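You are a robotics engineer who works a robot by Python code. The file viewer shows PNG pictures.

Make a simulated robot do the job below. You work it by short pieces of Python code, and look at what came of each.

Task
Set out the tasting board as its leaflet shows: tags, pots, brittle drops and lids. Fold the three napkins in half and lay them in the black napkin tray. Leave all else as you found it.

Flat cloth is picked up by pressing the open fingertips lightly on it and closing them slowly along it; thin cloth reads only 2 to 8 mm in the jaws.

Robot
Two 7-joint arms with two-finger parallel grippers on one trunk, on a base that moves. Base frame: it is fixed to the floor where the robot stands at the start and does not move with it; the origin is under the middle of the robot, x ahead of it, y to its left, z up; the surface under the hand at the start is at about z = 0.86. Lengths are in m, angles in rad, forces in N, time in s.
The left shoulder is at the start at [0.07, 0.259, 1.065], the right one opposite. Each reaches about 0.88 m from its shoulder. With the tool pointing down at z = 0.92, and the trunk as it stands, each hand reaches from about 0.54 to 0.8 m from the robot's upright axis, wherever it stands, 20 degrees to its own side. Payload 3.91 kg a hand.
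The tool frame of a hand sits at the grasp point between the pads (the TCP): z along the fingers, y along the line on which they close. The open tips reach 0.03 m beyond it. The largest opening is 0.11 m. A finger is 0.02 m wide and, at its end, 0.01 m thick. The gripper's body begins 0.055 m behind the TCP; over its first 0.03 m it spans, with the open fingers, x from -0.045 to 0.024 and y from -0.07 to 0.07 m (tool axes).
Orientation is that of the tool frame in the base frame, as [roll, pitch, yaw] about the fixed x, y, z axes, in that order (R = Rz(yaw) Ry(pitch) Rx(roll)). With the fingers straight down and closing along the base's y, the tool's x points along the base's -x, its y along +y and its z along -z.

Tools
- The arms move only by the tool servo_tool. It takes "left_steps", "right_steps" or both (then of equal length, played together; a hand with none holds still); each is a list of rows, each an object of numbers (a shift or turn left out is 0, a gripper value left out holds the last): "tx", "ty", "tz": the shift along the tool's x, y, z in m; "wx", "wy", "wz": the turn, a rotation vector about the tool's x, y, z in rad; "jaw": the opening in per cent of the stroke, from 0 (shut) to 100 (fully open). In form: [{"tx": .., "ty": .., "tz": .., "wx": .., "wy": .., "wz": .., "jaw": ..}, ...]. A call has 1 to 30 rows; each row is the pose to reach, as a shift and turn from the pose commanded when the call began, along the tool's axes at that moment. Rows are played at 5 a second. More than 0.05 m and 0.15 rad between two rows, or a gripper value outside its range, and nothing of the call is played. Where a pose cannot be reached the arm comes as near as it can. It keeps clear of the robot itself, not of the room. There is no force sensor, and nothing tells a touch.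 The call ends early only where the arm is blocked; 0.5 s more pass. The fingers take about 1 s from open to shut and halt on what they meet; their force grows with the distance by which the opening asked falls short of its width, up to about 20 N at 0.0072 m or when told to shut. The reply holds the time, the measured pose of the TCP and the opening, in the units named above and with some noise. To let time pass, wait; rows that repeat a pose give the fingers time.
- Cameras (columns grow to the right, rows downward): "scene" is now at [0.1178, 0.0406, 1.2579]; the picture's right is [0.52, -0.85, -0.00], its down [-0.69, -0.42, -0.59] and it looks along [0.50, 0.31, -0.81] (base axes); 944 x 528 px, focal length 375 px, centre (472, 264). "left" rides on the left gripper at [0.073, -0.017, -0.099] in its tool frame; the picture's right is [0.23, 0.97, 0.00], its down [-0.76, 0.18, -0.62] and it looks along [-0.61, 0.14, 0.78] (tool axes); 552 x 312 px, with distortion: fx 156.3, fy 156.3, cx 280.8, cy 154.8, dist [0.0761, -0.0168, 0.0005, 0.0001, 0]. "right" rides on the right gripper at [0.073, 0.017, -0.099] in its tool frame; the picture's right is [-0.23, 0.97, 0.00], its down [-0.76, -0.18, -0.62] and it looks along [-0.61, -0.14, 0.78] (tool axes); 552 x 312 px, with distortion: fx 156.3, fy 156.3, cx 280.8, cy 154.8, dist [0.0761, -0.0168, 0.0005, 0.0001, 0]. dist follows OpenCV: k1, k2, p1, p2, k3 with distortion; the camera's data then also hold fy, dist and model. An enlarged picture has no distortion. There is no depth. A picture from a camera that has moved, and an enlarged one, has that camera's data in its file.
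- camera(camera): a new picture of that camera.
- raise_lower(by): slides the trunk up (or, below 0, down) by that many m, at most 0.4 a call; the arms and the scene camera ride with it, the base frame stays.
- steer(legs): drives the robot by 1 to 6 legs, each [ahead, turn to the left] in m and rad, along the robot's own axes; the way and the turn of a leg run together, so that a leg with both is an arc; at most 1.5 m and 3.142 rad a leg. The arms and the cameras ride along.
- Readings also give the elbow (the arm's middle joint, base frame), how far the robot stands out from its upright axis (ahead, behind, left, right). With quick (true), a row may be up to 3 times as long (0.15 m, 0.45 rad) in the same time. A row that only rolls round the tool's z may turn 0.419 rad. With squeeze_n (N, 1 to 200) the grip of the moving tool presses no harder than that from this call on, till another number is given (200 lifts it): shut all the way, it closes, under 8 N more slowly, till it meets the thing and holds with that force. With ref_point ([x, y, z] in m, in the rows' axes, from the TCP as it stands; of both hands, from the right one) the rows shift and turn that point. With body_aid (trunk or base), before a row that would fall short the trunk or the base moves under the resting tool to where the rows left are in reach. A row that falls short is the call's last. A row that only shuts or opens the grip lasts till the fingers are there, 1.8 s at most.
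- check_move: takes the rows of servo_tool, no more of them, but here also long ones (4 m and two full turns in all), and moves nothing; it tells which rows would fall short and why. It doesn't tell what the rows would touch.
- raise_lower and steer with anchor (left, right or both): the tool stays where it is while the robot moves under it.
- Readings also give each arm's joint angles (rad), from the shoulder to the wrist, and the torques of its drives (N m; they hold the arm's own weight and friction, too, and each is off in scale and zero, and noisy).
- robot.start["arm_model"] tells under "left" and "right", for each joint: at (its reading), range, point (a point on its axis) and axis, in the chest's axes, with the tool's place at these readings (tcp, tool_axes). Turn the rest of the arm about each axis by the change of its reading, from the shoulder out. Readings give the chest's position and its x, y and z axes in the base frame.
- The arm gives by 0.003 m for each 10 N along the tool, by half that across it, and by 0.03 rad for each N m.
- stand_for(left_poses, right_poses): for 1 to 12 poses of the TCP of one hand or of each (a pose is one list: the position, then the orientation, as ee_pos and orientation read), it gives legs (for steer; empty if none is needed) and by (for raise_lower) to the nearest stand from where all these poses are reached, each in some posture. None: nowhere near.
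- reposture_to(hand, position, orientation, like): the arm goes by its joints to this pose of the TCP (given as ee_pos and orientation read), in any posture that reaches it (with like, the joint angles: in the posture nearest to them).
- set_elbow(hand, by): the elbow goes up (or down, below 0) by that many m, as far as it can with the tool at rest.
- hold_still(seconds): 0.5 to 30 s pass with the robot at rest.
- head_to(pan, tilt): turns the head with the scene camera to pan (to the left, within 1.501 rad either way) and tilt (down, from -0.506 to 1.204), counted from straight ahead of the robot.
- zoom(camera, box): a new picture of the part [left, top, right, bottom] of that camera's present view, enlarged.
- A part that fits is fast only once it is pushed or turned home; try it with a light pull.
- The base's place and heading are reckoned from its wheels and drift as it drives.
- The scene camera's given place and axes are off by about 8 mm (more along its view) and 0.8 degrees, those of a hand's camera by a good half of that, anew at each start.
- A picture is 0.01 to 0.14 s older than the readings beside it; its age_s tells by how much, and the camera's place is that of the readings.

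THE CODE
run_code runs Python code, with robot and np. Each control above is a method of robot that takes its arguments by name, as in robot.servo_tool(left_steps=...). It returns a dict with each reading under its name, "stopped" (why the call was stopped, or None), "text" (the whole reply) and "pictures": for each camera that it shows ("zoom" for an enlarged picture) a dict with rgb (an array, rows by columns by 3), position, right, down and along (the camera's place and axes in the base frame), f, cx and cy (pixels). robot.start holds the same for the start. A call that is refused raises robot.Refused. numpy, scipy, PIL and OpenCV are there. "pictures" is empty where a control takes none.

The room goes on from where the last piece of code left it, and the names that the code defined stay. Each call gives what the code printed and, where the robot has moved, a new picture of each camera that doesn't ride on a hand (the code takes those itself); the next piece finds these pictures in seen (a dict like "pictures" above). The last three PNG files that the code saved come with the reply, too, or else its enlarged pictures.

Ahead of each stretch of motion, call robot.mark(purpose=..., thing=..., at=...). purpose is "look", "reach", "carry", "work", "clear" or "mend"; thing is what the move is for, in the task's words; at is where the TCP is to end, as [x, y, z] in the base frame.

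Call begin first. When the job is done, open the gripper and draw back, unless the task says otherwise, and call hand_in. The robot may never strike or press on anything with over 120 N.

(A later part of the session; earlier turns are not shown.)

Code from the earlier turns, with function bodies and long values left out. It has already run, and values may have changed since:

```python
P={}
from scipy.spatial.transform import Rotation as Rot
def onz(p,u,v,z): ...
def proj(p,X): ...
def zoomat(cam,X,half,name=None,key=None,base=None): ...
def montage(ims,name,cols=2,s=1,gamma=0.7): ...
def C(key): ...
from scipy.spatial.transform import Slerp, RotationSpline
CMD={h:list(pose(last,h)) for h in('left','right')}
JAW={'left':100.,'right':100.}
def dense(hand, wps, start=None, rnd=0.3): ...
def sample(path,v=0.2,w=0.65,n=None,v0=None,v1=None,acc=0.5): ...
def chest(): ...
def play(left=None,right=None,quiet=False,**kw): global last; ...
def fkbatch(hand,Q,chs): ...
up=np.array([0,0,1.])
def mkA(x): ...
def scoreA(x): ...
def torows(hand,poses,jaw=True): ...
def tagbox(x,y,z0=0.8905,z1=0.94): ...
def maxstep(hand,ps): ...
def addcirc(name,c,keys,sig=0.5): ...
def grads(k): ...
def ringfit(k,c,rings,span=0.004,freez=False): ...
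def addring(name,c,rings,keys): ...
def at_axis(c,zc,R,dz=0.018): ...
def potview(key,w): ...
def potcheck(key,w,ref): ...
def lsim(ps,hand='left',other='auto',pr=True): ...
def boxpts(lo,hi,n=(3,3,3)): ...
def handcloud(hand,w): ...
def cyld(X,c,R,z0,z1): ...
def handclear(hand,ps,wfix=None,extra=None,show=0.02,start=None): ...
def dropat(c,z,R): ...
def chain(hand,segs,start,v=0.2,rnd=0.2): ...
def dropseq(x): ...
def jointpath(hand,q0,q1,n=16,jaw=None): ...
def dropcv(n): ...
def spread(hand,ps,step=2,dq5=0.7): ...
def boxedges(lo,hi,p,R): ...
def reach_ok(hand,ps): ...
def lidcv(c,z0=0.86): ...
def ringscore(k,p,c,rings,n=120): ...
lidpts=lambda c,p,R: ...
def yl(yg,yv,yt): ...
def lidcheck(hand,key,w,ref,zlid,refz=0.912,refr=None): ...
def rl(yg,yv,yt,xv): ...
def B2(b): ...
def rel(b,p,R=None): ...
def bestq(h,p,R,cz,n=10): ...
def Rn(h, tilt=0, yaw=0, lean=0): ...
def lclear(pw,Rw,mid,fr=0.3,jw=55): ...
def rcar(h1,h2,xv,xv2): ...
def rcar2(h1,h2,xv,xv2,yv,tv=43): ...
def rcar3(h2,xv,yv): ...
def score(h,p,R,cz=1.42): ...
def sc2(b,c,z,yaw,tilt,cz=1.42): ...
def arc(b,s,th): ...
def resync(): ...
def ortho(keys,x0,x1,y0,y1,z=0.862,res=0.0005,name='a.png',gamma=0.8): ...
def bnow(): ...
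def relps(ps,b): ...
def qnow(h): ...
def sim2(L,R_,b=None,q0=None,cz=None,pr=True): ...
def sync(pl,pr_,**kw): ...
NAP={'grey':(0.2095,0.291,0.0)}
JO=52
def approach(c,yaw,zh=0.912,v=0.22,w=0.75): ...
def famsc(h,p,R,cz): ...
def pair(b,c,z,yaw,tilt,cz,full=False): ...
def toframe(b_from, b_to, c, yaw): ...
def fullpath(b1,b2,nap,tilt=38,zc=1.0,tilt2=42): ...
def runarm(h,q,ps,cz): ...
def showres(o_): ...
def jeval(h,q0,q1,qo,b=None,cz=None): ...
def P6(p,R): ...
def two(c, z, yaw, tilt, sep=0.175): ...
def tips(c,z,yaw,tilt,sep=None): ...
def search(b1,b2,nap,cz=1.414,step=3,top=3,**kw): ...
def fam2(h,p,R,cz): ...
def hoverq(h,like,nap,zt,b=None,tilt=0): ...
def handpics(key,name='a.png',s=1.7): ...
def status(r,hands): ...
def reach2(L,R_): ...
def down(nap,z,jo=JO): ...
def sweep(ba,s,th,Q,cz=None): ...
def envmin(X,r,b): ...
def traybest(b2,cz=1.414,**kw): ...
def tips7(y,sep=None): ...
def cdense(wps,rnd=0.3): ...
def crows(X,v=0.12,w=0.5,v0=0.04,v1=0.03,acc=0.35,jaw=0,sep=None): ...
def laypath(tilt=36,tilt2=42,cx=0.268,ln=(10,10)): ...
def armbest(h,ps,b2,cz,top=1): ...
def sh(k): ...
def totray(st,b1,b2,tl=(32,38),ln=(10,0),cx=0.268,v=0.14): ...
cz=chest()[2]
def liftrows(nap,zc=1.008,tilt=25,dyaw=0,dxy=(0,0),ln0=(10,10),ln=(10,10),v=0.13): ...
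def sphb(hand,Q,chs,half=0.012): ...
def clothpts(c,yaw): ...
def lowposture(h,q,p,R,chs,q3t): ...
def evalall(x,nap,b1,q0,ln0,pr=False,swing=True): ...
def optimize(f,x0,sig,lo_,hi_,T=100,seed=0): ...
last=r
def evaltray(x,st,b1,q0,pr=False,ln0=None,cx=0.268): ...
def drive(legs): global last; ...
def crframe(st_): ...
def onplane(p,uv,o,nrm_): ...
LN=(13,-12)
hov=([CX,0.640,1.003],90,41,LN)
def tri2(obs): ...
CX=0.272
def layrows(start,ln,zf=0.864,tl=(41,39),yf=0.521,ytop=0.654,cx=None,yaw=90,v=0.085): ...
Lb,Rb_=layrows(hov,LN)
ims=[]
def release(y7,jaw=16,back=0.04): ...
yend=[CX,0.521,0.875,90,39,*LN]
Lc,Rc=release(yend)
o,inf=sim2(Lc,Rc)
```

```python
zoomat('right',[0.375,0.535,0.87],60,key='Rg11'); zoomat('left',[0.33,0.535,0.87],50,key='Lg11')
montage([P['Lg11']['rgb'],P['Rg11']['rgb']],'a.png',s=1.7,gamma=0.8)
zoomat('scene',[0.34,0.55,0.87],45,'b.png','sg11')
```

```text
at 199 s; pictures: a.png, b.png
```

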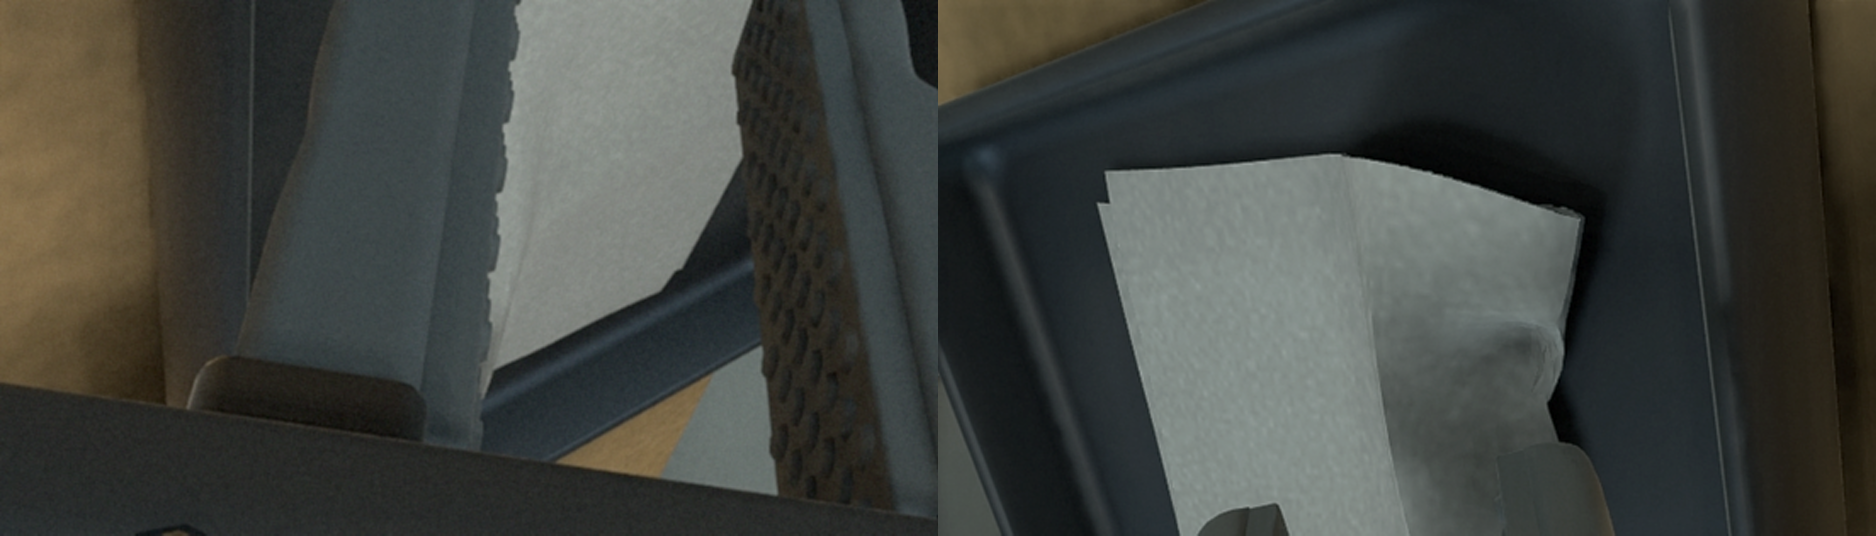

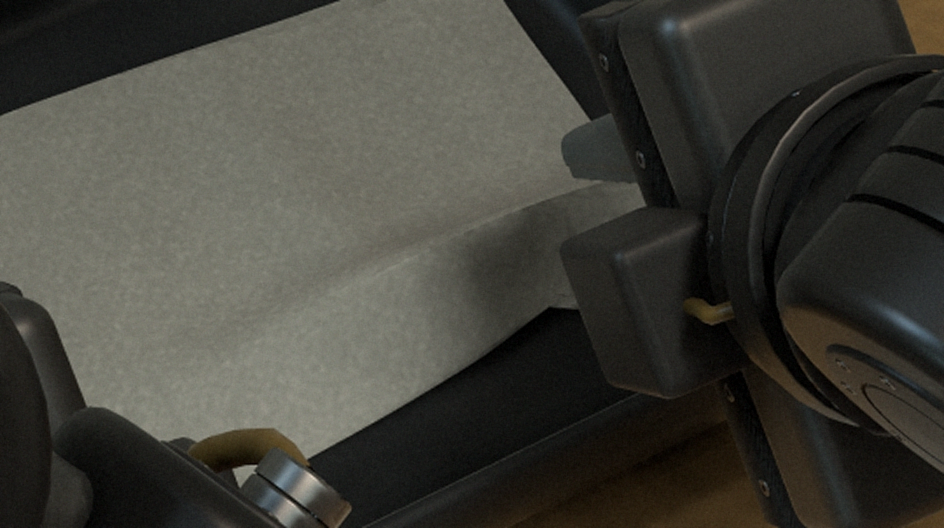

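```python
print('dent',tri2([('sg11',(549,308)),('Rg11',((1547-938)/1.7,402/1.7))]))
print('crease corner (two right views would be needed); on x=0.39:',onplane(C('Rg11'),((1583-938)/1.7,215/1.7),np.array([0.39,0,0]),np.array([1.,0,0])))
print('pleat end on x=0.393:',onplane(C('Rg11'),((1342-938)/1.7,154/1.7),np.array([0.393,0,0]),np.array([1.,0,0])))
print('top corner',tri2([('sg10',(580,122)),('Rg11',((1098-938)/1.7,204/1.7)),('Lg11',(682/1.7,269/1.7))]),'bottom corner',tri2([('sg10',(594,127)),('Rg11',((1105-938)/1.7,171/1.7))]))
print('pleat end',tri2([('Lg11',(497/1.7,366/1.7)),('Rg11',((1342-938)/1.7,154/1.7))]))
# pleat line
for uv in ((600,182),(500,208),(400,258)):
    best=None
    for z in np.arange(0.862,0.895,0.001):
        X=onz(C('sg11'),*uv,z); u,v=proj(C('Rg11'),X)[0]; um,vm=u*1.7+938,v*1.7
        e=abs(um-np.interp(vm,[154,320,530,800],[1342,1372,1407,1460]))
        if best is None or e<best[0]: best=(e,X,vm)
    print('pleat',np.round(best[1],3),round(best[0],1),round(best[2]))
```

```text
dent [0.3527 0.5154 0.8666]
crease corner (two right views would be needed); on x=0.39: [0.39   0.4452 0.9504]
pleat end on x=0.393: [0.393  0.5618 0.85  ]
top corner [0.3946 0.6162 0.8659] bottom corner [0.4    0.6094 0.8657]
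pleat end [0.3934 0.552  0.8653]
pleat [0.378 0.534 0.88 ] 0.2 270
pleat [0.358 0.544 0.871] 0.4 386
pleat [0.323 0.538 0.88 ] 0.4 597
at 199 s; pictures: none, as the robot has not moved
```

```python
NAP['pink']=(0.211,0.018,0.0); NAP['purple']=(0.212,-0.256,0.0)
def state_now_from(y7,back=0.04,dz=0.018):
    return None
def tohover(nap,bp,bcur,ln0,zh=0.95,th=12,v=0.2,w=0.7,jo=None,start=None):
    # with the base still at bcur, bring the hands to the pose that hovers over the napkin once the base is at bp
    c,yw=toframe(bp,bcur,[nap[0],nap[1],zh],nap[2]); T=tips7([*c,yw,th,*ln0]); paths=[]
    for h in('left','right'):
        s0=(CMD[h][0],CMD[h][1],JAW[h]) if start is None else start[h]
        p,R=T[h]; pm=s0[0]+(p-s0[0])*0.35; pm[2]=s0[0][2]+(p[2]-s0[0][2])*0.8
        paths.append(dense(h,[(pm,Slerp([0,1],Rot.from_matrix([s0[1],R]))(0.3).as_matrix(),(s0[2]+(jo or JO))/2),(p,R,jo or JO)],start=s0,rnd=0.45))
    return sync(*paths,v=v,w=w)
def evalcycle(x,nap,bc,q0,pr=False,ret=False):
    s1,hd1,l0L,l0R,tl,dy,dx,dyy,lnL,lnR,s2,hd2,lL2,lR2,tl2,th=x; S={}
    th1=np.radians(hd1)-bc[2]; bp=arc(bc,s1,th1); ln0=(l0L,l0R)
    A=tohover(nap,bp,bc,ln0,th=th,v=0.5,w=1.6)
    Dn=crows(cdense([([nap[0],nap[1],0.95],nap[2],th,ln0),([nap[0],nap[1],0.89],nap[2],0,ln0),([nap[0],nap[1],0.861],nap[2],0,ln0)]),v=0.4,v1=0.2,v0=0.2)
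    U,st=liftrows(nap,zc=1.012,tilt=tl,dyaw=dy,dxy=(dx,dyy),ln0=ln0,ln=(lnL,lnR),v=0.4)
    th2=np.radians(hd2)-bp[2]; b2=arc(bp,s2,th2); c2,y2=toframe(bp,b2,st[0],st[1]); ln2=(lL2,lR2)
    Ty=crows(cdense([(c2,y2,st[2],st[3]),([CX,0.645,1.005],90,tl2,ln2),([CX,0.652,0.98],90,tl2,ln2),([CX,0.521,0.88],90,39,ln2)]),v=0.4,v0=0.2,v1=0.1)
    K={}
    for i,h in enumerate(('left','right')):
        q=q0[h]
        for j,(ps,b) in enumerate(((A[i],bc),(Dn[i]+U[i],bp),(Ty[i],b2))):
            k=runarm(h,q,relps(ps,b),cz)
            if k is None: return -1+0.1*(j+3*i)
            q=k['Q'][-1]; K[h,j]=k; S[h[0]+'m%d'%j]=k['m']; S[h[0]+'e%d'%j]=4*envmin(k['X'],k['r'],b); S[h[0]+'j%d'%j]=0.9-k['jump']
        S[h[0]+'sw1']=4*min(envmin(K[h,0]['X'][-1:],K[h,0]['r'],arc(bc,s1*f,th1*f)) for f in(0.2,0.4,0.6,0.8))
        S[h[0]+'sw2']=4*min(envmin(K[h,1]['X'][-1:],K[h,1]['r'],arc(bp,s2*f,th2*f)) for f in(0.2,0.4,0.6,0.8))
    cp=np.array([rel(bp,p) for p in clothpts(st[0],st[1])])
    S['cloth']=6*min(envmin(cp[None],np.zeros(len(cp)),arc(bp,s2*f,th2*f)) for f in(0,0.2,0.4,0.6,0.8,1))
    S['base']=4*min(0.46-0.28-b2[1],0.46-0.28-bp[1],np.hypot(bp[0]+0.01,bp[1]+0.43)-0.28-0.03,-0.05-b2[0])
    for j in range(3):
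        a,k=K['left',j],K['right',j]; S['ap%d'%j]=5*(np.linalg.norm(a['X'][::2,:,None]-k['X'][::2,None],axis=-1)-a['r'][None,:,None]-k['r'][None,None]).min()
    v=np.array(list(S.values())); sc=-np.log(np.exp(-v*40).sum())/40-0.003*(abs(lR2-lnR)+abs(lnR-l0R)+abs(lL2-lnL)+abs(lnL-l0L))
    if pr:
        print({k_:round(float(v_),2) for k_,v_ in S.items() if v_<0.3},'pick',np.round(bp,3),'tray',np.round(b2,3))
        for h in('left','right'): print('  ',h,[np.round(K[h,j]['Q'][-1],2).tolist() for j in range(3)],'pinch',np.round(K[h,1]['Q'][len(Dn[0])],2))
    return sc
bc=bnow(); Q0={h:qnow(h) for h in('left','right')}; cz=chest()[2]; chs=np.array([0,0,cz])
x0=[-0.13,0,10,0,38,10,0.03,0,11,-4,0.13,55,12,-10,41,15]; sig=[0.025,5,3,3,4,6,0.02,0.02,3,3,0.025,3,3,3,2,4]
LO=[-0.3,-40,-5,-12,20,-20,-0.1,-0.1,-5,-12,0,40,-5,-12,30,5]; HI=[0,40,15,12,45,60,0.15,0.15,15,12,0.3,75,15,12,43,30]
print(evalcycle(x0,NAP['pink'],bc,Q0,True))
xp=optimize(lambda x:evalcycle(x,NAP['pink'],bc,Q0),x0,sig,LO,HI,T=100)
print(np.round(xp,3).tolist()); evalcycle(xp,NAP['pink'],bc,Q0,True)
```

```text
{'lm0': 0.0, 'le0': 0.07, 'lj0': 0.06, 'lm1': 0.0, 'lm2': 0.25, 'le2': 0.23, 'lsw1': 0.24, 'rm0': 0.11, 're0': 0.15, 'rm1': 0.01, 'rm2': 0.19, 're2': 0.04, 'cloth': -0.02} pick [-0.257 -0.045  0.   ] tray [-0.146  0.013  0.96 ]
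   left [[0.06, -0.21, 0.0, 1.98, -0.15, -1.78, -1.47], [0.09, 0.27, -0.47, 2.2, -0.33, -1.52, -0.57], [0.7, 0.04, -1.37, 1.17, 0.05, -1.32, 0.22]] pinch [ 0.16 -0.19  0.05  1.6  -0.12 -1.75 -1.47]
   right [[0.24, -0.1, -0.55, 1.77, -0.38, -1.82, -0.65], [0.46, 0.15, -0.89, 1.92, -0.51, -1.66, -0.31], [0.71, 0.24, -0.9, 1.0, -0.38, -0.62, -0.86]] pinch [ 0.29 -0.18 -0.4   1.38 -0.35 -1.72 -0.79]
-0.07655166181269628
evals 1428 score -0.020
[-0.125, 0.021, 10.708, -4.571, 34.131, 26.229, 0.044, -0.016, 10.506, -4.679, 0.189, 55.945, 10.469, -4.717, 40.677, 23.598]
{'lm0': 0.0, 'le0': 0.09, 'lj0': 0.11, 'lm1': 0.0, 'lm2': 0.21, 'le2': 0.26, 'lsw1': 0.24, 'rm0': 0.22, 're0': 0.15, 'rm1': 0.07, 'rm2': 0.08, 're2': 0.08, 'rsw2': 0.19, 'cloth': 0.06, 'base': 0.17} pick [-0.253 -0.043  0.   ] tray [-0.092  0.043  0.976]
   left [[-0.04, -0.2, -0.02, 2.06, -0.12, -1.61, -1.52], [0.27, 0.27, -0.73, 2.16, -0.43, -1.8, -0.0], [0.71, 0.14, -1.45, 1.4, -0.21, -1.46, 0.54]] pinch [ 0.14 -0.2   0.04  1.61 -0.07 -1.75 -1.51]
   right [[0.38, 0.1, -0.98, 1.82, -0.05, -1.79, -0.54], [0.29, -0.01, -0.53, 1.87, -0.22, -1.54, -1.22], [0.36, 0.01, -0.21, 1.26, -0.38, -0.9, -1.53]] pinch [ 0.31 -0.14 -0.58  1.37 -0.05 -1.75 -0.93]
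at 199 s; pictures: none, as the robot has not moved
```

```python
x=xp; bp=arc(bc,x[0],np.radians(x[1])-bc[2]); A=tohover(NAP['pink'],bp,bc,x[2:4],th=x[15])
o,inf=sim2(*A); print(np.round(o['left'],2))
print(robot.check_move(left_steps=torows('left',A[0],False),right_steps=torows('right',A[1],False))['text'])
for l0 in (10,5):
    T=tips7([*NAP['pink'][:2],0.861,0,0,l0,-4]); F=fam2('left',*rel(bp,*T['left']),cz); print(l0,len(F)); print(np.round(np.c_[F,fkbatch('left',F,chs)[2][:,3]][::5],2))
```

```text
left ok 8 m 0.00(j2) body 0.159 {'lcounter': 0.039, 'bowl': 0.022} jump 0.78 [-0.04 -0.21 -0.01  2.05 -0.14 -1.61 -1.51]
right ok 8 m 0.22(j6) body 0.181 {'shelf': 0.038} jump 0.15 [ 0.38  0.1  -0.98  1.82 -0.05 -1.79 -0.54]
   arms apart 0.080
[[ 0.83  0.05 -1.35  1.33 -0.83 -1.42  1.05]
 [ 0.81  0.09 -1.3   1.4  -0.89 -1.43  1.04]
 [ 0.73  0.16 -1.16  1.54 -1.03 -1.45  0.99]
 [ 0.62  0.21 -0.97  1.67 -1.21 -1.46  0.93]
 [ 0.51  0.22 -0.75  1.77 -1.43 -1.42  0.87]
 [ 0.23  0.01 -0.2   1.87 -1.47 -1.52  0.24]
 [ 0.07 -0.21  0.13  1.96 -1.15 -1.57 -0.54]
 [-0.03 -0.21  0.01  2.04 -0.38 -1.59 -1.27]
 [-0.04 -0.21 -0.01  2.05 -0.14 -1.61 -1.51]]
every row is in reach
10 39
[[ 1.45  0.24 -2.51  1.6  -0.44 -0.09  1.32  0.44  0.33  1.35]
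 [ 1.28  0.39 -2.11  1.56 -0.75 -0.19  1.12  0.41  0.38  1.3 ]
 [ 1.06  0.46 -1.69  1.52 -1.03 -0.33  0.94  0.38  0.4   1.24]
 [ 0.84  0.45 -1.26  1.47 -1.27 -0.52  0.78  0.34  0.4   1.18]
 [ 0.15 -0.21  0.09  1.61 -0.25 -1.76 -1.38  0.16  0.18  1.05]
 [ 0.15 -0.15 -0.09  1.61  0.23 -1.76 -1.68  0.16  0.2   1.05]
 [ 0.19 -0.09 -0.26  1.57  0.71 -1.78 -1.99  0.17  0.22  1.05]
 [ 0.26 -0.04 -0.43  1.49  1.17 -1.83 -2.3   0.2   0.23  1.06]]
5 42
[[ 1.46  0.17 -2.51  1.58 -0.53 -0.1   1.39  0.44  0.31  1.35]
 [ 1.29  0.33 -2.12  1.55 -0.84 -0.22  1.19  0.42  0.36  1.3 ]
 [ 1.08  0.4  -1.71  1.5  -1.11 -0.38  1.01  0.39  0.38  1.24]
 [ 0.86  0.4  -1.28  1.44 -1.36 -0.58  0.85  0.35  0.38  1.19]
 [ 0.17 -0.18  0.06  1.58 -0.52 -1.77 -1.09  0.16  0.19  1.05]
 [ 0.15 -0.11 -0.12  1.61 -0.04 -1.76 -1.39  0.16  0.21  1.05]
 [ 0.18 -0.06 -0.3   1.59  0.44 -1.77 -1.7   0.17  0.23  1.05]
 [ 0.24 -0.01 -0.48  1.53  0.92 -1.8  -2.    0.19  0.24  1.05]
 [ 0.34  0.03 -0.66  1.43  1.38 -1.88 -2.3   0.22  0.25  1.07]]
at 199 s; pictures: scene
```

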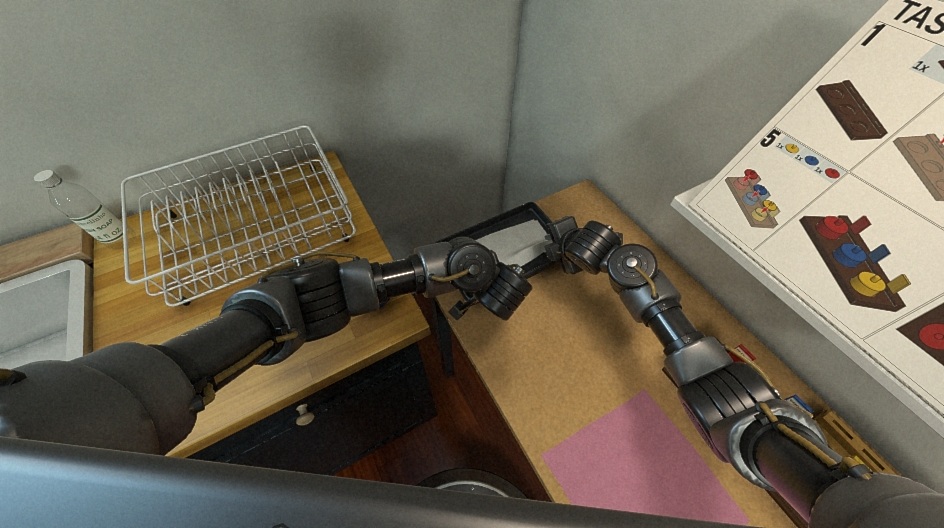

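```python
def hoverstate(nap,x):
    return ([nap[0]+x[16]*np.cos(np.radians(nap[2])),nap[1]+x[18],0.965],nap[2]+x[17],x[15],(x[2],x[3]))
def tohover(hs,bp,bcur,v=0.2,w=0.7,jo=None,start=None):
    c,yw=toframe(bp,bcur,hs[0],hs[1]); T=tips7([*c,yw,hs[2],*hs[3]]); paths=[]
    for h in('left','right'):
        s0=(CMD[h][0],CMD[h][1],JAW[h]) if start is None else start[h]
        p,R=T[h]; pm=s0[0]+(p-s0[0])*0.35; pm[2]=s0[0][2]+(p[2]-s0[0][2])*0.8
        paths.append(dense(h,[(pm,Slerp([0,1],Rot.from_matrix([s0[1],R]))(0.4).as_matrix(),(s0[2]+(jo or JO))/2),(p,R,jo or JO)],start=s0,rnd=0.45))
    return sync(*paths,v=v,w=w)
def descpath(hs,nap,z=0.8615):
    return cdense([hs,([nap[0],nap[1],0.90],nap[2],3,hs[3]),([nap[0],nap[1],z],nap[2],0,hs[3])],rnd=0.4)
def evalcycle(x,nap,bc,q0,pr=False,start=None):
    s1,hd1,l0L,l0R,tl,dy,dx,dyy,lnL,lnR,s2,hd2,lL2,lR2,tl2,th=x[:16]; S={}
    th1=np.radians(hd1)-bc[2]; bp=arc(bc,s1,th1); ln0=(l0L,l0R); hs=hoverstate(nap,x)
    A=tohover(hs,bp,bc,v=0.4,w=1.2,start=start)
    Dn=crows(descpath(hs,nap),v=0.3,w=0.9,v1=0.2,v0=0.2)
    U,st=liftrows(nap,zc=1.015,tilt=tl,dyaw=dy,dxy=(dx,dyy),ln0=ln0,ln=(lnL,lnR),v=0.3)
    th2=np.radians(hd2)-bp[2]; b2=arc(bp,s2,th2); c2,y2=toframe(bp,b2,st[0],st[1]); ln2=(lL2,lR2)
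    Ty=crows(cdense([(c2,y2,st[2],st[3]),([CX,0.645,1.01],90,tl2,ln2),([CX,0.652,0.985],90,tl2,ln2),([CX,0.521,0.88],90,39,ln2)]),v=0.3,w=0.9,v0=0.2,v1=0.1)
    K={}
    for i,h in enumerate(('left','right')):
        q=q0[h]
        for j,(ps,b) in enumerate(((A[i],bc),(Dn[i]+U[i],bp),(Ty[i],b2))):
            k=runarm(h,q,relps(ps,b),cz)
            if k is None: return -1+0.1*(j+3*i)
            q=k['Q'][-1]; K[h,j]=k; S[h[0]+'m%d'%j]=k['m']; S[h[0]+'e%d'%j]=4*envmin(k['X'],k['r'],b); S[h[0]+'j%d'%j]=0.7-k['jump']
        S[h[0]+'sw1']=4*min(envmin(K[h,0]['X'][-1:],K[h,0]['r'],arc(bc,s1*f,th1*f)) for f in(0.2,0.4,0.6,0.8))
        S[h[0]+'sw2']=4*min(envmin(K[h,1]['X'][-1:],K[h,1]['r'],arc(bp,s2*f,th2*f)) for f in(0.2,0.4,0.6,0.8))
    cp=np.array([rel(bp,p) for p in clothpts(st[0],st[1])])
    S['cloth']=6*min(envmin(cp[None],np.zeros(len(cp)),arc(bp,s2*f,th2*f)) for f in(0,0.2,0.4,0.6,0.8,1))
    S['base']=4*min(0.46-0.28-b2[1],0.46-0.28-bp[1],np.hypot(bp[0]+0.01,bp[1]+0.43)-0.28-0.03,-0.04-b2[0])
    for j in range(3):
        a,k=K['left',j],K['right',j]; S['ap%d'%j]=5*(np.linalg.norm(a['X'][::2,:,None]-k['X'][::2,None],axis=-1)-a['r'][None,:,None]-k['r'][None,None]).min()
    v=np.array(list(S.values())); sc=-np.log(np.exp(-v*40).sum())/40-0.003*(abs(lR2-lnR)+abs(lnR-l0R)+abs(lL2-lnL)+abs(lnL-l0L))
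    if pr:
        print('%.3f'%sc,{k_:round(float(v_),2) for k_,v_ in S.items() if v_<0.25},'pick',np.round(bp,3),'tray',np.round(b2,3))
        for h in('left','right'): print('  ',h,[np.round(K[h,j]['Q'][-1],2).tolist() for j in range(3)],'pinch',np.round(K[h,1]['Q'][len(Dn[0])],2))
    return sc
import os; print(os.cpu_count())
sig=[0.025,5,3,3,4,6,0.02,0.02,3,3,0.025,3,3,3,2,4,0.02,5,0.02]
LO=[-0.3,-40,-10,-12,20,-20,-0.1,-0.1,-10,-12,0,40,-10,-13,30,5,-0.1,-30,-0.08]; HI=[0,40,15,12,46,60,0.15,0.15,15,12,0.3,75,15,12,43,45,0.15,30,0.08]
for x0 in ([-0.17,-5,12,-9,42,10,0.06,0,12,-9,0.17,55,12,-10,41,40,0.04,0,0],[-0.14,0,12,-9,42,10,0.08,0,12,-9,0.15,55,12,-10,41,40,0.06,0,0],[-0.2,5,12,-9,42,15,0.06,0,12,-9,0.2,55,12,-10,41,40,0.04,5,0],[-0.17,-10,12,-9,42,0,0.06,0,12,-9,0.17,55,12,-10,41,40,0.04,-10,0]):
    print(evalcycle(x0,NAP['pink'],bc,Q0,True))
```

```text
2
-0.6
-0.014 {'le0': 0.07, 'lm2': 0.17, 'le2': 0.24, 're0': 0.15, 'rm1': 0.02, 'rm2': 0.11, 're2': 0.12, 'rsw1': 0.19, 'rsw2': 0.15, 'cloth': -0.0} pick [-0.266 -0.049  0.   ] tray [-0.138  0.017  0.96 ]
   left [[1.1, 0.68, -1.81, 1.95, -0.36, -0.98, 0.54], [1.2, 0.56, -1.73, 2.04, -0.98, -1.15, 1.25], [1.01, -0.04, -1.74, 1.09, -0.89, -1.11, 1.42]] pinch [ 1.09  0.48 -1.73  1.49 -0.97 -0.27  0.9 ]
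   right [[0.75, 0.14, -1.55, 1.64, 0.54, -1.67, -0.56], [0.72, 0.18, -1.33, 1.73, 0.39, -1.59, -0.76], [0.51, 0.06, -0.39, 1.06, -0.28, -0.79, -1.44]] pinch [ 0.41 -0.15 -0.79  1.24  0.39 -1.76 -1.19]
-0.01413306739085212
0.002 {'le0': 0.13, 'lm2': 0.16, 'le2': 0.24, 're0': 0.15, 'rm1': 0.01, 'rm2': 0.1, 're2': 0.13, 'rj2': 0.23, 'rsw1': 0.23, 'rsw2': 0.23, 'cloth': 0.08} pick [-0.314 -0.084  0.087] tray [-0.146  0.013  0.96 ]
   left [[1.11, 0.61, -1.76, 1.84, -0.43, -0.91, 0.57], [1.2, 0.52, -1.68, 1.92, -0.91, -1.08, 1.11], [0.99, -0.05, -1.7, 1.06, -0.83, -1.11, 1.32]] pinch [ 1.13  0.34 -1.71  1.16 -1.   -0.1   0.68]
   right [[0.71, 0.15, -1.4, 1.58, 0.48, -1.59, -0.65], [0.67, 0.17, -1.16, 1.66, 0.31, -1.51, -0.85], [0.55, 0.08, -0.43, 1.02, -0.3, -0.76, -1.39]] pinch [ 0.5  -0.2  -0.64  1.05  0.29 -1.69 -1.12]
0.0018382739059309853
-0.6
at 199 s; pictures: none, as the robot has not moved
```

```python
xp=optimize(lambda x:evalcycle(x,NAP['pink'],bc,Q0),[-0.17,8,12,-9,42,20,0.09,-0.02,12,-9,0.18,55,12,-10,41,40,0.04,5,0],sig,LO,HI,T=170,seed=1)
print(np.round(xp,3).tolist()); evalcycle(xp,NAP['pink'],bc,Q0,True)
```

```text
evals 2159 score 0.050
[-0.202, 9.195, 13.639, -8.825, 42.737, 16.449, 0.075, 0.076, 13.474, -9.038, 0.208, 53.663, 13.558, -9.229, 42.666, 34.622, 0.083, -17.931, -0.027]
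0.050 {'le0': 0.18, 'le1': 0.25, 'le2': 0.23, 'rm0': 0.16, 're0': 0.15, 'rm1': 0.06, 'rm2': 0.12, 're2': 0.1, 'rsw1': 0.25, 'cloth': 0.13} pick [-0.313 -0.092  0.16 ] tray [-0.14   0.014  0.937]
   left [[1.23, 0.39, -1.73, 1.32, -0.55, -0.2, 0.21], [1.18, 0.67, -1.68, 1.85, -0.57, -0.92, 0.7], [0.95, 0.04, -1.64, 1.16, -0.76, -1.18, 1.23]] pinch [ 1.14  0.26 -1.74  1.05 -0.98 -0.03  0.61]
   right [[0.72, 0.11, -1.29, 1.47, 0.49, -1.84, -0.42], [0.73, 0.05, -1.19, 1.48, 0.32, -1.48, -0.79], [0.58, 0.09, -0.52, 0.99, -0.33, -0.72, -1.29]] pinch [ 0.47 -0.15 -0.62  1.14  0.31 -1.72 -1.11]
at 199 s; pictures: none, as the robot has not moved
```

```python
for s1 in (-0.12,-0.16,-0.2):
    for hd in (0,10,20,30):
        bp=arc(bc,s1,np.radians(hd)-bc[2]); out=[]
        for lr in (-9,0):
            T=tips7([*NAP['pink'][:2],0.861,0,0,12,lr]); F=fam2('right',*rel(bp,*T['right']),cz)
            if F is None: out.append(None); continue
            F=F[(F[:,5]<-1.3)&(np.abs(F[:,4])<1.0)]
            out.append(np.round(F[F[:,1].argmax()],2).tolist() if len(F) else None)
        print(s1,hd,np.round(rel(bp,T['right'][0])[:2],2),out)
```

```text
-0.12 0 [ 0.46 -0.03] [[0.37, -0.11, -0.82, 1.33, 0.4, -1.79, -1.18], [0.3, -0.13, -0.68, 1.4, 0.56, -1.74, -1.44]]
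-0.12 10 [ 0.45 -0.1 ] [[0.39, 0.04, -0.95, 1.43, 0.92, -1.9, -1.42], [0.29, 0.01, -0.77, 1.51, 0.99, -1.83, -1.62]]
-0.12 20 [ 0.42 -0.17] [[0.32, 0.2, -0.93, 1.6, 0.96, -1.96, -1.31], [0.2, 0.15, -0.7, 1.69, 0.95, -1.86, -1.47]]
-0.12 30 [ 0.38 -0.23] [[0.2, 0.32, -0.82, 1.76, 0.92, -1.98, -1.18], [0.06, 0.24, -0.58, 1.84, 0.92, -1.87, -1.36]]
-0.16 0 [ 0.49 -0.01] [[0.44, -0.19, -0.66, 1.16, 0.02, -1.72, -0.92], [0.36, -0.2, -0.49, 1.26, -0.01, -1.67, -1.04]]
-0.16 10 [ 0.48 -0.09] [[0.4, -0.05, -0.77, 1.31, 0.63, -1.81, -1.29], [0.32, -0.08, -0.6, 1.4, 0.69, -1.75, -1.48]]
-0.16 20 [ 0.46 -0.15] [[0.38, 0.11, -0.86, 1.45, 0.96, -1.92, -1.39], [0.27, 0.06, -0.63, 1.54, 0.94, -1.83, -1.54]]
-0.16 30 [ 0.42 -0.22] [[0.27, 0.25, -0.77, 1.63, 0.92, -1.96, -1.25], [0.17, 0.19, -0.59, 1.7, 1.0, -1.87, -1.46]]
-0.2 0 [0.53 0.  ] [None, [0.63, -0.21, -0.42, 0.86, -0.98, -1.46, -0.14]]
-0.2 10 [ 0.52 -0.07] [[0.45, -0.13, -0.58, 1.18, 0.15, -1.74, -0.98], [0.37, -0.15, -0.4, 1.28, 0.12, -1.68, -1.09]]
-0.2 20 [ 0.49 -0.14] [[0.41, 0.01, -0.7, 1.31, 0.76, -1.84, -1.34], [0.34, -0.03, -0.56, 1.38, 0.92, -1.77, -1.59]]
-0.2 30 [ 0.46 -0.21] [[0.36, 0.17, -0.76, 1.47, 1.0, -1.94, -1.37], [0.25, 0.12, -0.53, 1.56, 0.98, -1.84, -1.51]]
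at 199 s; pictures: none, as the robot has not moved
```

```python
best=None
for x0 in ([-0.17,17,13,-9,43,22,0.075,0.07,13,-9,0.18,54,13,-9.5,42.5,35,0.07,-5,0.0],[-0.16,15,13,-9,43,22,0.075,0.07,13,-9,0.17,54,13,-9.5,42.5,38,0.07,5,0.02],[-0.19,18,13,-9,43,25,0.06,0.07,13,-9,0.2,54,13,-9.5,42.5,38,0.06,10,0.03]):
    s=evalcycle(x0,NAP['pink'],bc,Q0,True)
    if best is None or s>best[0]: best=(s,x0)
xp2=optimize(lambda x:evalcycle(x,NAP['pink'],bc,Q0),best[1],np.array(sig)*0.7,LO,HI,T=170,seed=2)
print(np.round(xp2,3).tolist()); evalcycle(xp2,NAP['pink'],bc,Q0,True)
```

```text
evals 2182 score 0.077
[-0.219, 14.304, 14.819, -4.357, 42.14, 29.672, 0.043, 0.025, 15.0, -4.457, 0.239, 58.685, 15.0, -5.281, 42.586, 33.264, 0.009, -2.493, -0.009]
0.077 {'le0': 0.24, 'lm2': 0.15, 'le2': 0.21, 'rm0': 0.24, 're0': 0.15, 'rm1': 0.1, 'rm2': 0.14, 're2': 0.12, 'rsw1': 0.23, 'rsw2': 0.25, 'cloth': 0.17} pick [-0.322 -0.109  0.25 ] tray [-0.135  0.029  1.024]
   left [[1.1, 0.49, -1.6, 1.65, -0.64, -0.56, 0.4], [1.12, 0.38, -1.56, 1.85, -1.13, -1.17, 1.32], [0.98, -0.06, -1.74, 1.13, -0.72, -1.14, 1.24]] pinch [ 1.13  0.1  -1.68  0.77 -1.05  0.05  0.39]
   right [[0.59, 0.27, -1.21, 1.78, 0.3, -1.77, -0.41], [0.41, 0.12, -0.65, 1.74, 0.08, -1.35, -1.2], [0.41, 0.05, -0.1, 1.17, -0.42, -0.86, -1.56]] pinch [ 0.42 -0.11 -0.47  1.23  0.24 -1.71 -1.09]
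at 199 s; pictures: none, as the robot has not moved
```

```python
def cycleposes(x,nap,bc):
    s1,hd1,l0L,l0R,tl,dy,dx,dyy,lnL,lnR,s2,hd2,lL2,lR2,tl2,th=x[:16]
    bp=arc(bc,s1,np.radians(hd1)-bc[2]); hs=hoverstate(nap,x); A=tohover(hs,bp,bc,v=0.4,w=1.2)
    Dn=crows(descpath(hs,nap),v=0.3,w=0.9,v1=0.2,v0=0.2); U,st=liftrows(nap,zc=1.015,tilt=tl,dyaw=dy,dxy=(dx,dyy),ln0=(l0L,l0R),ln=(lnL,lnR),v=0.3)
    b2=arc(bp,s2,np.radians(hd2)-bp[2]); c2,y2=toframe(bp,b2,st[0],st[1]); ln2=(lL2,lR2)
    Ty=crows(cdense([(c2,y2,st[2],st[3]),([CX,0.645,1.01],90,tl2,ln2),([CX,0.652,0.985],90,tl2,ln2),([CX,0.521,0.88],90,39,ln2)]),v=0.3,w=0.9,v0=0.2,v1=0.1)
    t,Rb=B2(bc); out=[]
    for i in(0,1):
        ps=relps(A[i],bc)+relps(Dn[i]+U[i],bp)+relps(Ty[i],b2); out.append([(Rb@p+t,Rb@R,j) for p,R,j in ps])
    return out,len(A[0])+len(Dn[0])
def checkcycle(x,nap,bc):
    (Lx,Rx),ip=cycleposes(x,nap,bc); n=len(Lx); idx=sorted(set(np.round(np.linspace(0,n-1,29)).astype(int).tolist()+[ip-1]))
    print(n,robot.check_move(left_steps=torows('left',[Lx[i] for i in idx],False),right_steps=torows('right',[Rx[i] for i in idx],False))['text'])
xp=np.array(xp2); xp[[2,8,12]]=14; xp[[3,9]]=-5; xp[13]=-6.5; evalcycle(xp,NAP['pink'],bc,Q0,True)
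checkcycle(xp,NAP['pink'],bc)
```

```text
0.075 {'le0': 0.25, 'lm2': 0.14, 'le2': 0.22, 'rm0': 0.23, 're0': 0.15, 'rm1': 0.09, 'rm2': 0.15, 're2': 0.12, 'rsw1': 0.22, 'rsw2': 0.25, 'cloth': 0.17} pick [-0.322 -0.109  0.25 ] tray [-0.135  0.029  1.024]
   left [[1.1, 0.48, -1.59, 1.65, -0.66, -0.58, 0.41], [1.13, 0.35, -1.55, 1.84, -1.21, -1.18, 1.38], [0.98, -0.07, -1.74, 1.11, -0.76, -1.14, 1.27]] pinch [ 1.13  0.1  -1.67  0.77 -1.06  0.02  0.39]
   right [[0.6, 0.26, -1.22, 1.77, 0.3, -1.78, -0.41], [0.42, 0.13, -0.68, 1.74, 0.1, -1.35, -1.19], [0.41, 0.06, -0.15, 1.18, -0.39, -0.86, -1.54]] pinch [ 0.42 -0.11 -0.48  1.23  0.25 -1.72 -1.09]
44 every row is in reach
at 199 s; pictures: scene
```

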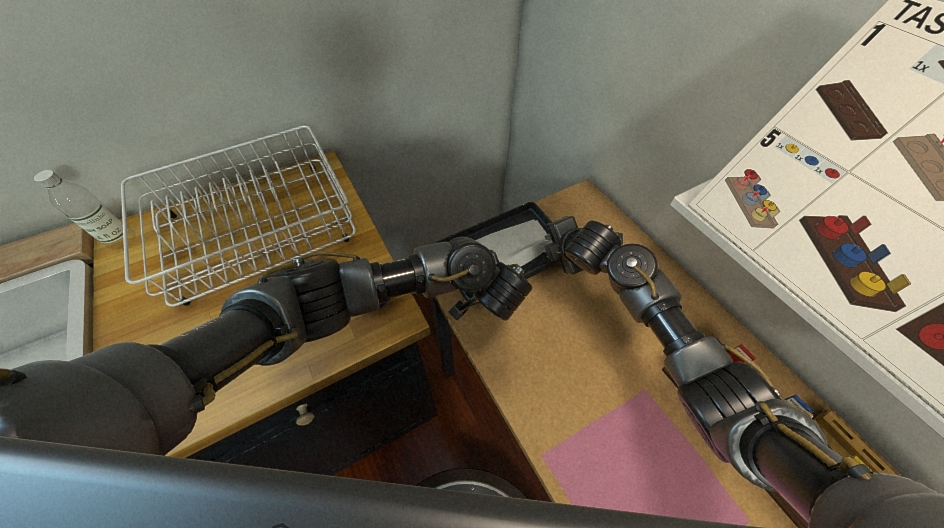

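```python
JO=50; x=xp; nap=NAP['pink']; bp=arc(bc,x[0],np.radians(x[1])-bc[2]); hs=hoverstate(nap,x)
A=tohover(hs,bp,bc,v=0.2,w=0.6); o,inf=sim2(*A); assert inf['ok'] and reach2(*A)
robot.mark(purpose='clear',thing='grey napkin',at=[float(v) for v in A[0][-1][0]])
play(left=A[0],right=A[1])
print(sweep(bc,x[0],np.radians(x[1])-bc[2],{h:qnow(h) for h in('left','right')}))
handpics('g12'); zoomat('scene',[0.27,0.565,0.88],100,'b.png','sg12')
ortho(['sg12','Lg12','Rg12'],0.09,0.45,0.43,0.70,z=0.868,name='c.png',gamma=0.7)
```

```text
left ok 10 m 0.26(j2) body 0.215 {'bowl': 0.062} jump 0.12 [ 1.09  0.48 -1.58  1.65 -0.66 -0.59  0.4 ]
right ok 10 m 0.23(j6) body 0.205 {'shelf': 0.038} jump 0.12 [ 0.6   0.26 -1.21  1.77  0.29 -1.78 -0.41]
   arms apart 0.072
t 201.7 stopped None chest [-0.1464, 0.0129, 1.4149]
time_s: 201.7
left_ee_pos: [0.1128, 0.5236, 0.9889]
left_orientation: [2.545, 0.202, 2.101]
left_gripper_width: 0.0548
left_joint angles: [1.08, 0.489, -1.562, 1.655, -0.665, -0.588, 0.386]
left_joint torques: [17.45, 0.25, 5.52, 1.06, 0.87, 0.01, 0.15]
left_elbow: [-0.267, 0.557, 1.251]
right_ee_pos: [0.2306, 0.3812, 0.9899]
right_orientation: [-2.555, -0.072, -0.927]
right_gripper_width: 0.0548
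right_joint angles: [0.583, 0.262, -1.178, 1.766, 0.234, -1.756, -0.401]
right_joint torques: [11.16, -2.26, 4.49, 6.14, 0.58, 0.32, -0.07]
right_elbow: [0.288, 0.058, 1.11]
right hand out of reach, a
  left [0.1128 0.5236 0.9889] err [-1.2  0.9 -0.4] [ 0.003 -0.001 -0.003] w 0.0548 q [ 1.08  0.49 -1.56  1.66 -0.66 -0.59  0.39] elb [-0.267, 0.557, 1.251]
  right [0.2306 0.3812 0.9899] err [ 2.4  3.6 -0.1] [ 0.003 -0.003  0.023] w 0.0548 q [ 0.58  0.26 -1.18  1.77  0.23 -1.76 -0.4 ] elb [0.288, 0.058, 1.11]
Traceback (most recent call last):
  File "code183", line 4, in <module>
    play(left=A[0],right=A[1])
    ~~~~^^^^^^^^^^^^^^^^^^^^^^
  File "code23", line 73, in play
    if bad: raise RuntimeError('fell short: '+str(r['stopped']))
            ^^^^^^^^^^^^^^^^^^^^^^^^^^^^^^^^^^^^^^^^^^^^^^^^^^^^
RuntimeError: fell short: None
at 202 s; pictures: scene
```

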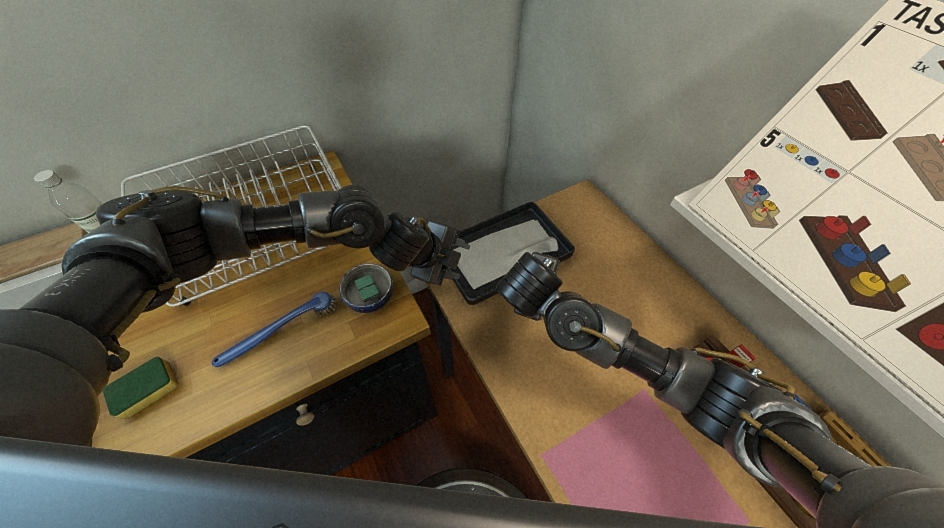

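```python
print([l for l in last['text'].split('\n') if not l.startswith(('time_s','left_','right_','trunk','robot x','stands','chest','head'))])
handpics('g12'); zoomat('scene',[0.27,0.565,0.88],100,'b.png','sg12')
ortho(['sg12','Lg12','Rg12'],0.09,0.45,0.43,0.70,z=0.868,name='c.png',gamma=0.7)
```

```text
["right hand out of reach, approached as far as the arm can: row 10 (row 10: the arm would meet the robot's body; short by 0.005 m and 0.017 rad)", "left joints allow a turn about the tool's z of: [3.84, -3.84]", "right joints allow a turn about the tool's z of: [4.014, -3.491]"]
at 202 s; pictures: a.png, b.png, c.png
```

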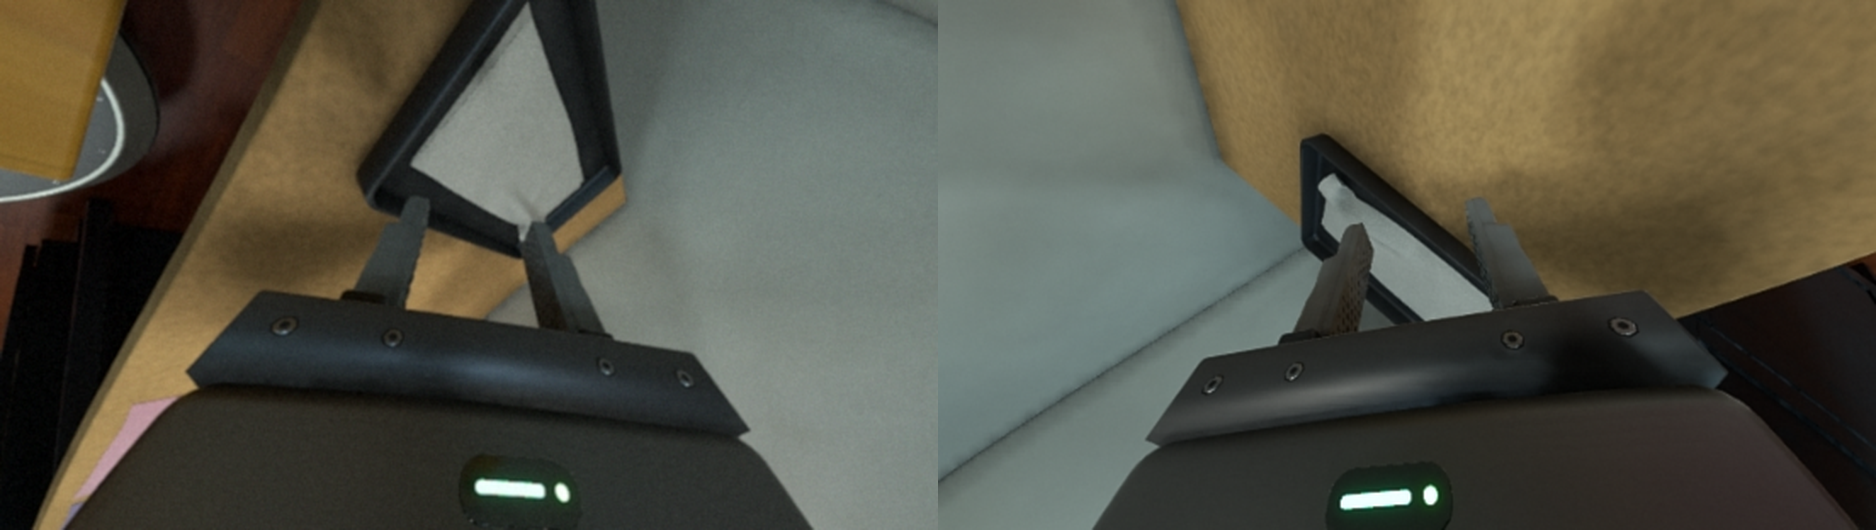

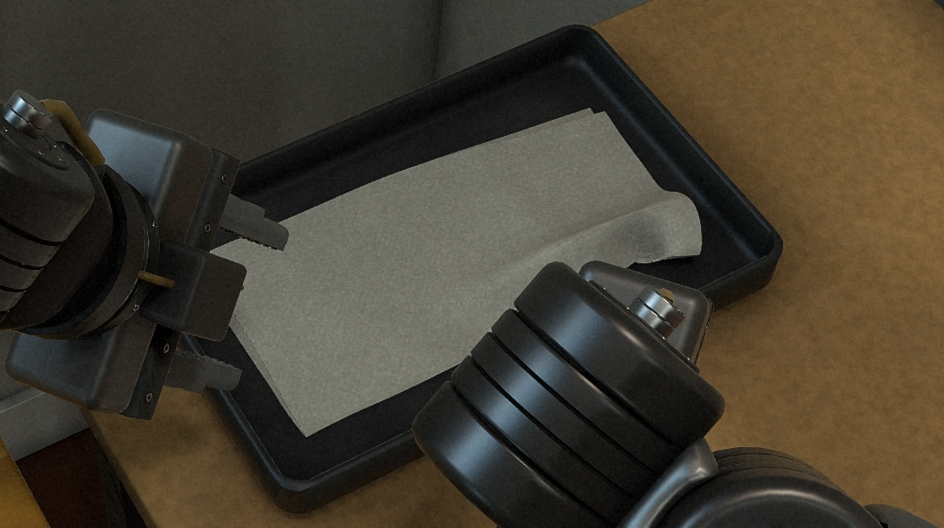

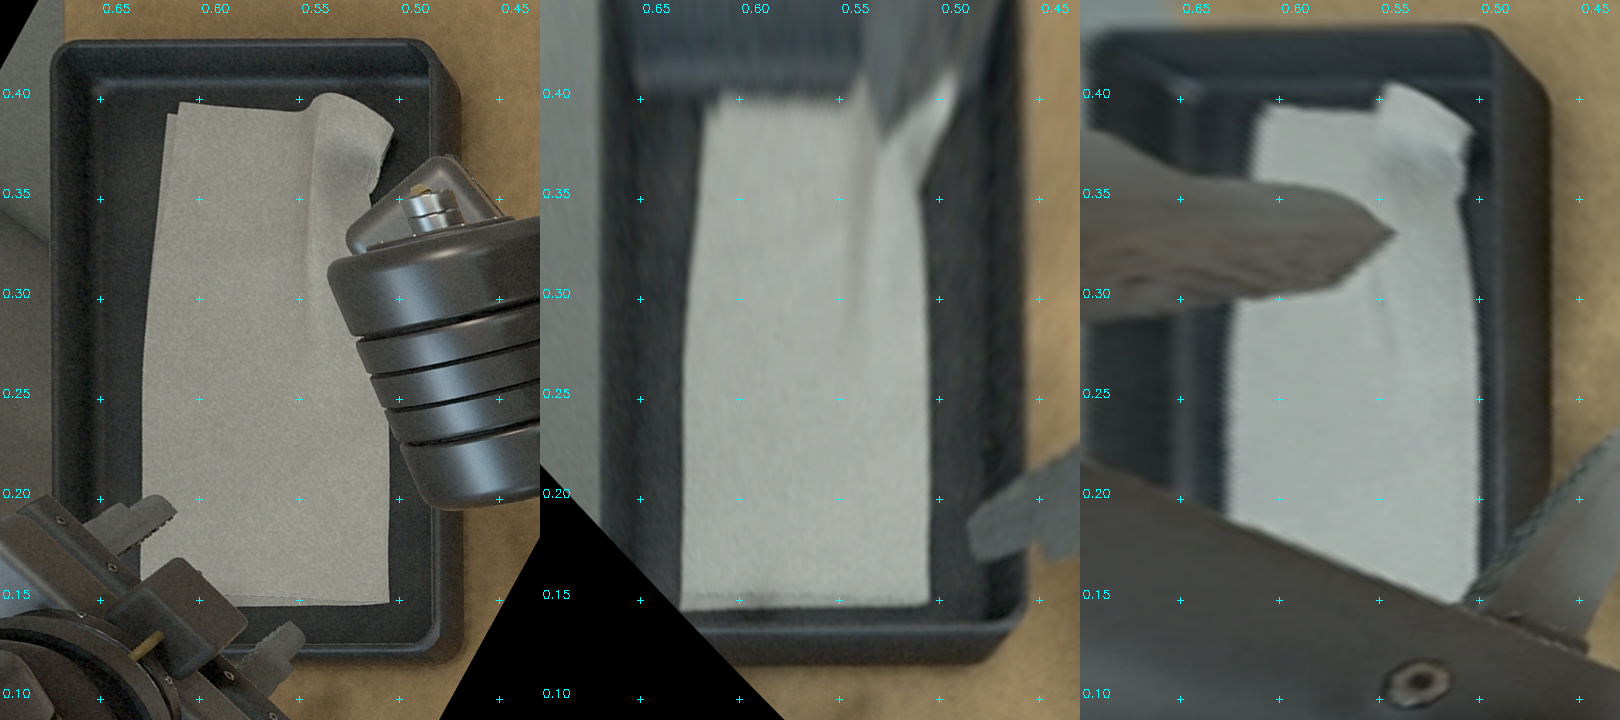

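```python
def selfd(h,Q):
    Q=np.atleast_2d(Q); pos,Rt,pts=fkbatch(h,Q,chs); cam=pos+Rt@np.array([0.078,-0.017 if h=='left' else 0.017,-0.106])
    seg=np.stack([pts[:,3]+(pts[:,4]-pts[:,3])*t for t in np.linspace(0,1,9)]+[pts[:,4]+(pts[:,5]-pts[:,4])*t for t in(0.5,1)],1)
    return np.linalg.norm(seg-cam[:,None],axis=-1).min(1)
for nm,h,q in (('now (touch)','right',qnow('right')),('check fail','right',[0.43,-0.21,-0.66,1.3,0.02,-1.75,-0.63]),('check ok','right',[0.43,-0.19,-0.72,1.35,-0.02,-1.78,-0.67]),('check ok','right',[0.46,-0.12,-0.95,1.54,-0.23,-1.85,-0.82]),('refused','right',[0.46,-0.31,-0.27,1.19,-0.78,-1.78,0.08]),('ok','right',[0.53,-0.01,-1.22,1.96,-0.7,-1.8,-1.43]),('ok','left',[0.56,0.13,-1.3,1.97,0.25,-1.8,0.97]),('ok','left',[0.65,0.84,-1.59,2.29,1.,-1.62,-0.78]),('pinch plan','right',[0.42,-0.11,-0.48,1.23,0.25,-1.72,-1.09])):
    print(nm,h,np.round(selfd(h,np.array(q)),4))
zoomat('right',[0.385,0.53,0.875],46,key='Rg13'); zoomat('left',[0.385,0.53,0.875],46,key='Lg13')
montage([P['Lg13']['rgb'],P['Rg13']['rgb']],'a.png',s=1.7,gamma=0.8)
zoomat('scene',[0.37,0.535,0.87],40,'b.png','sg13')
```

```text
now (touch) right [0.0714]
check fail right [0.0773]
check ok right [0.0766]
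check ok right [0.0779]
refused right [0.0706]
ok right [0.1066]
ok left [0.1058]
ok left [0.0891]
pinch plan right [0.0983]
at 202 s; pictures: a.png, b.png
```

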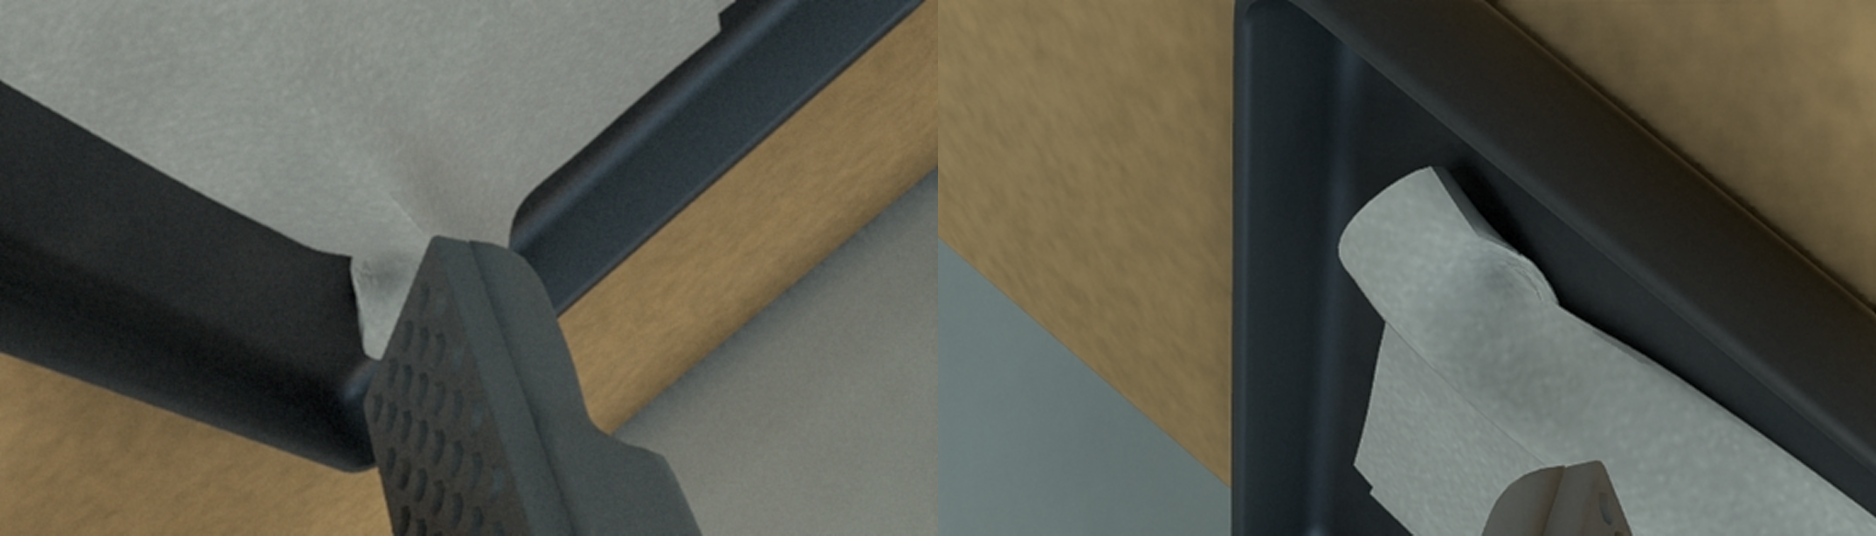

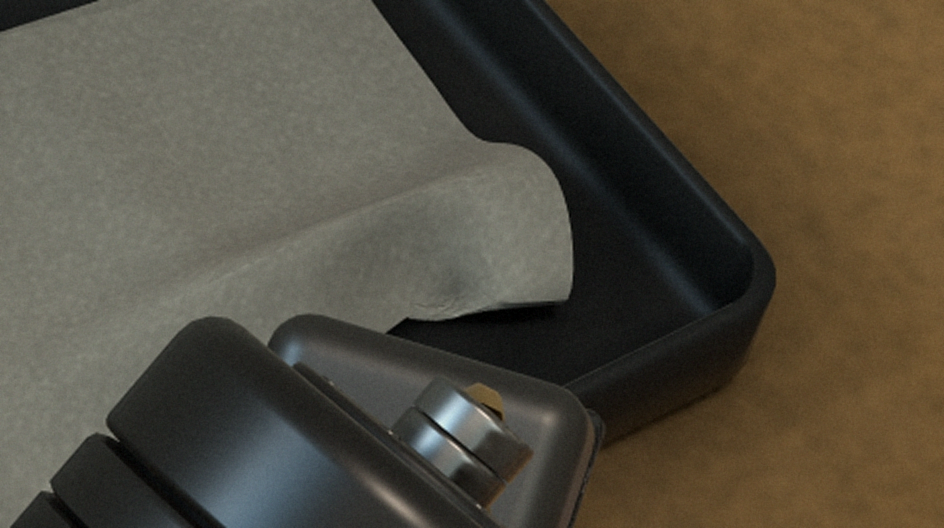

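```python
print('peak',tri2([('sg13',(520,147)),('Rg13',((1340-938)/1.7,250/1.7))]),tri2([('sg13',(545,165)),('Rg13',((1350-938)/1.7,222/1.7))]))
print('crease corner',tri2([('sg13',(569,297)),('Rg13',((1432-938)/1.7,168/1.7)),('Lg13',(368/1.7,355/1.7))]))
print('dent',tri2([('sg13',(405,320)),('Rg13',((1558-938)/1.7,305/1.7)),('Lg13',(352/1.7,257/1.7))]))
print('floor check, near corner',tri2([('sg12',(306,436)),('Rg12',(1487/1.7-552,318/1.7))]) if False else '')
for z in (0.864,0.866): print(z,onz(C('sg12'),306,436,z))
```

```text
peak [0.4023 0.5402 0.8704] [0.4054 0.5359 0.8664]
crease corner [0.3801 0.4975 0.8773]
dent [0.3521 0.514  0.8686]
floor check, near corner 
0.864 [0.1505 0.5083 0.864 ]
0.866 [0.1499 0.5073 0.866 ]
at 202 s; pictures: none, as the robot has not moved
```

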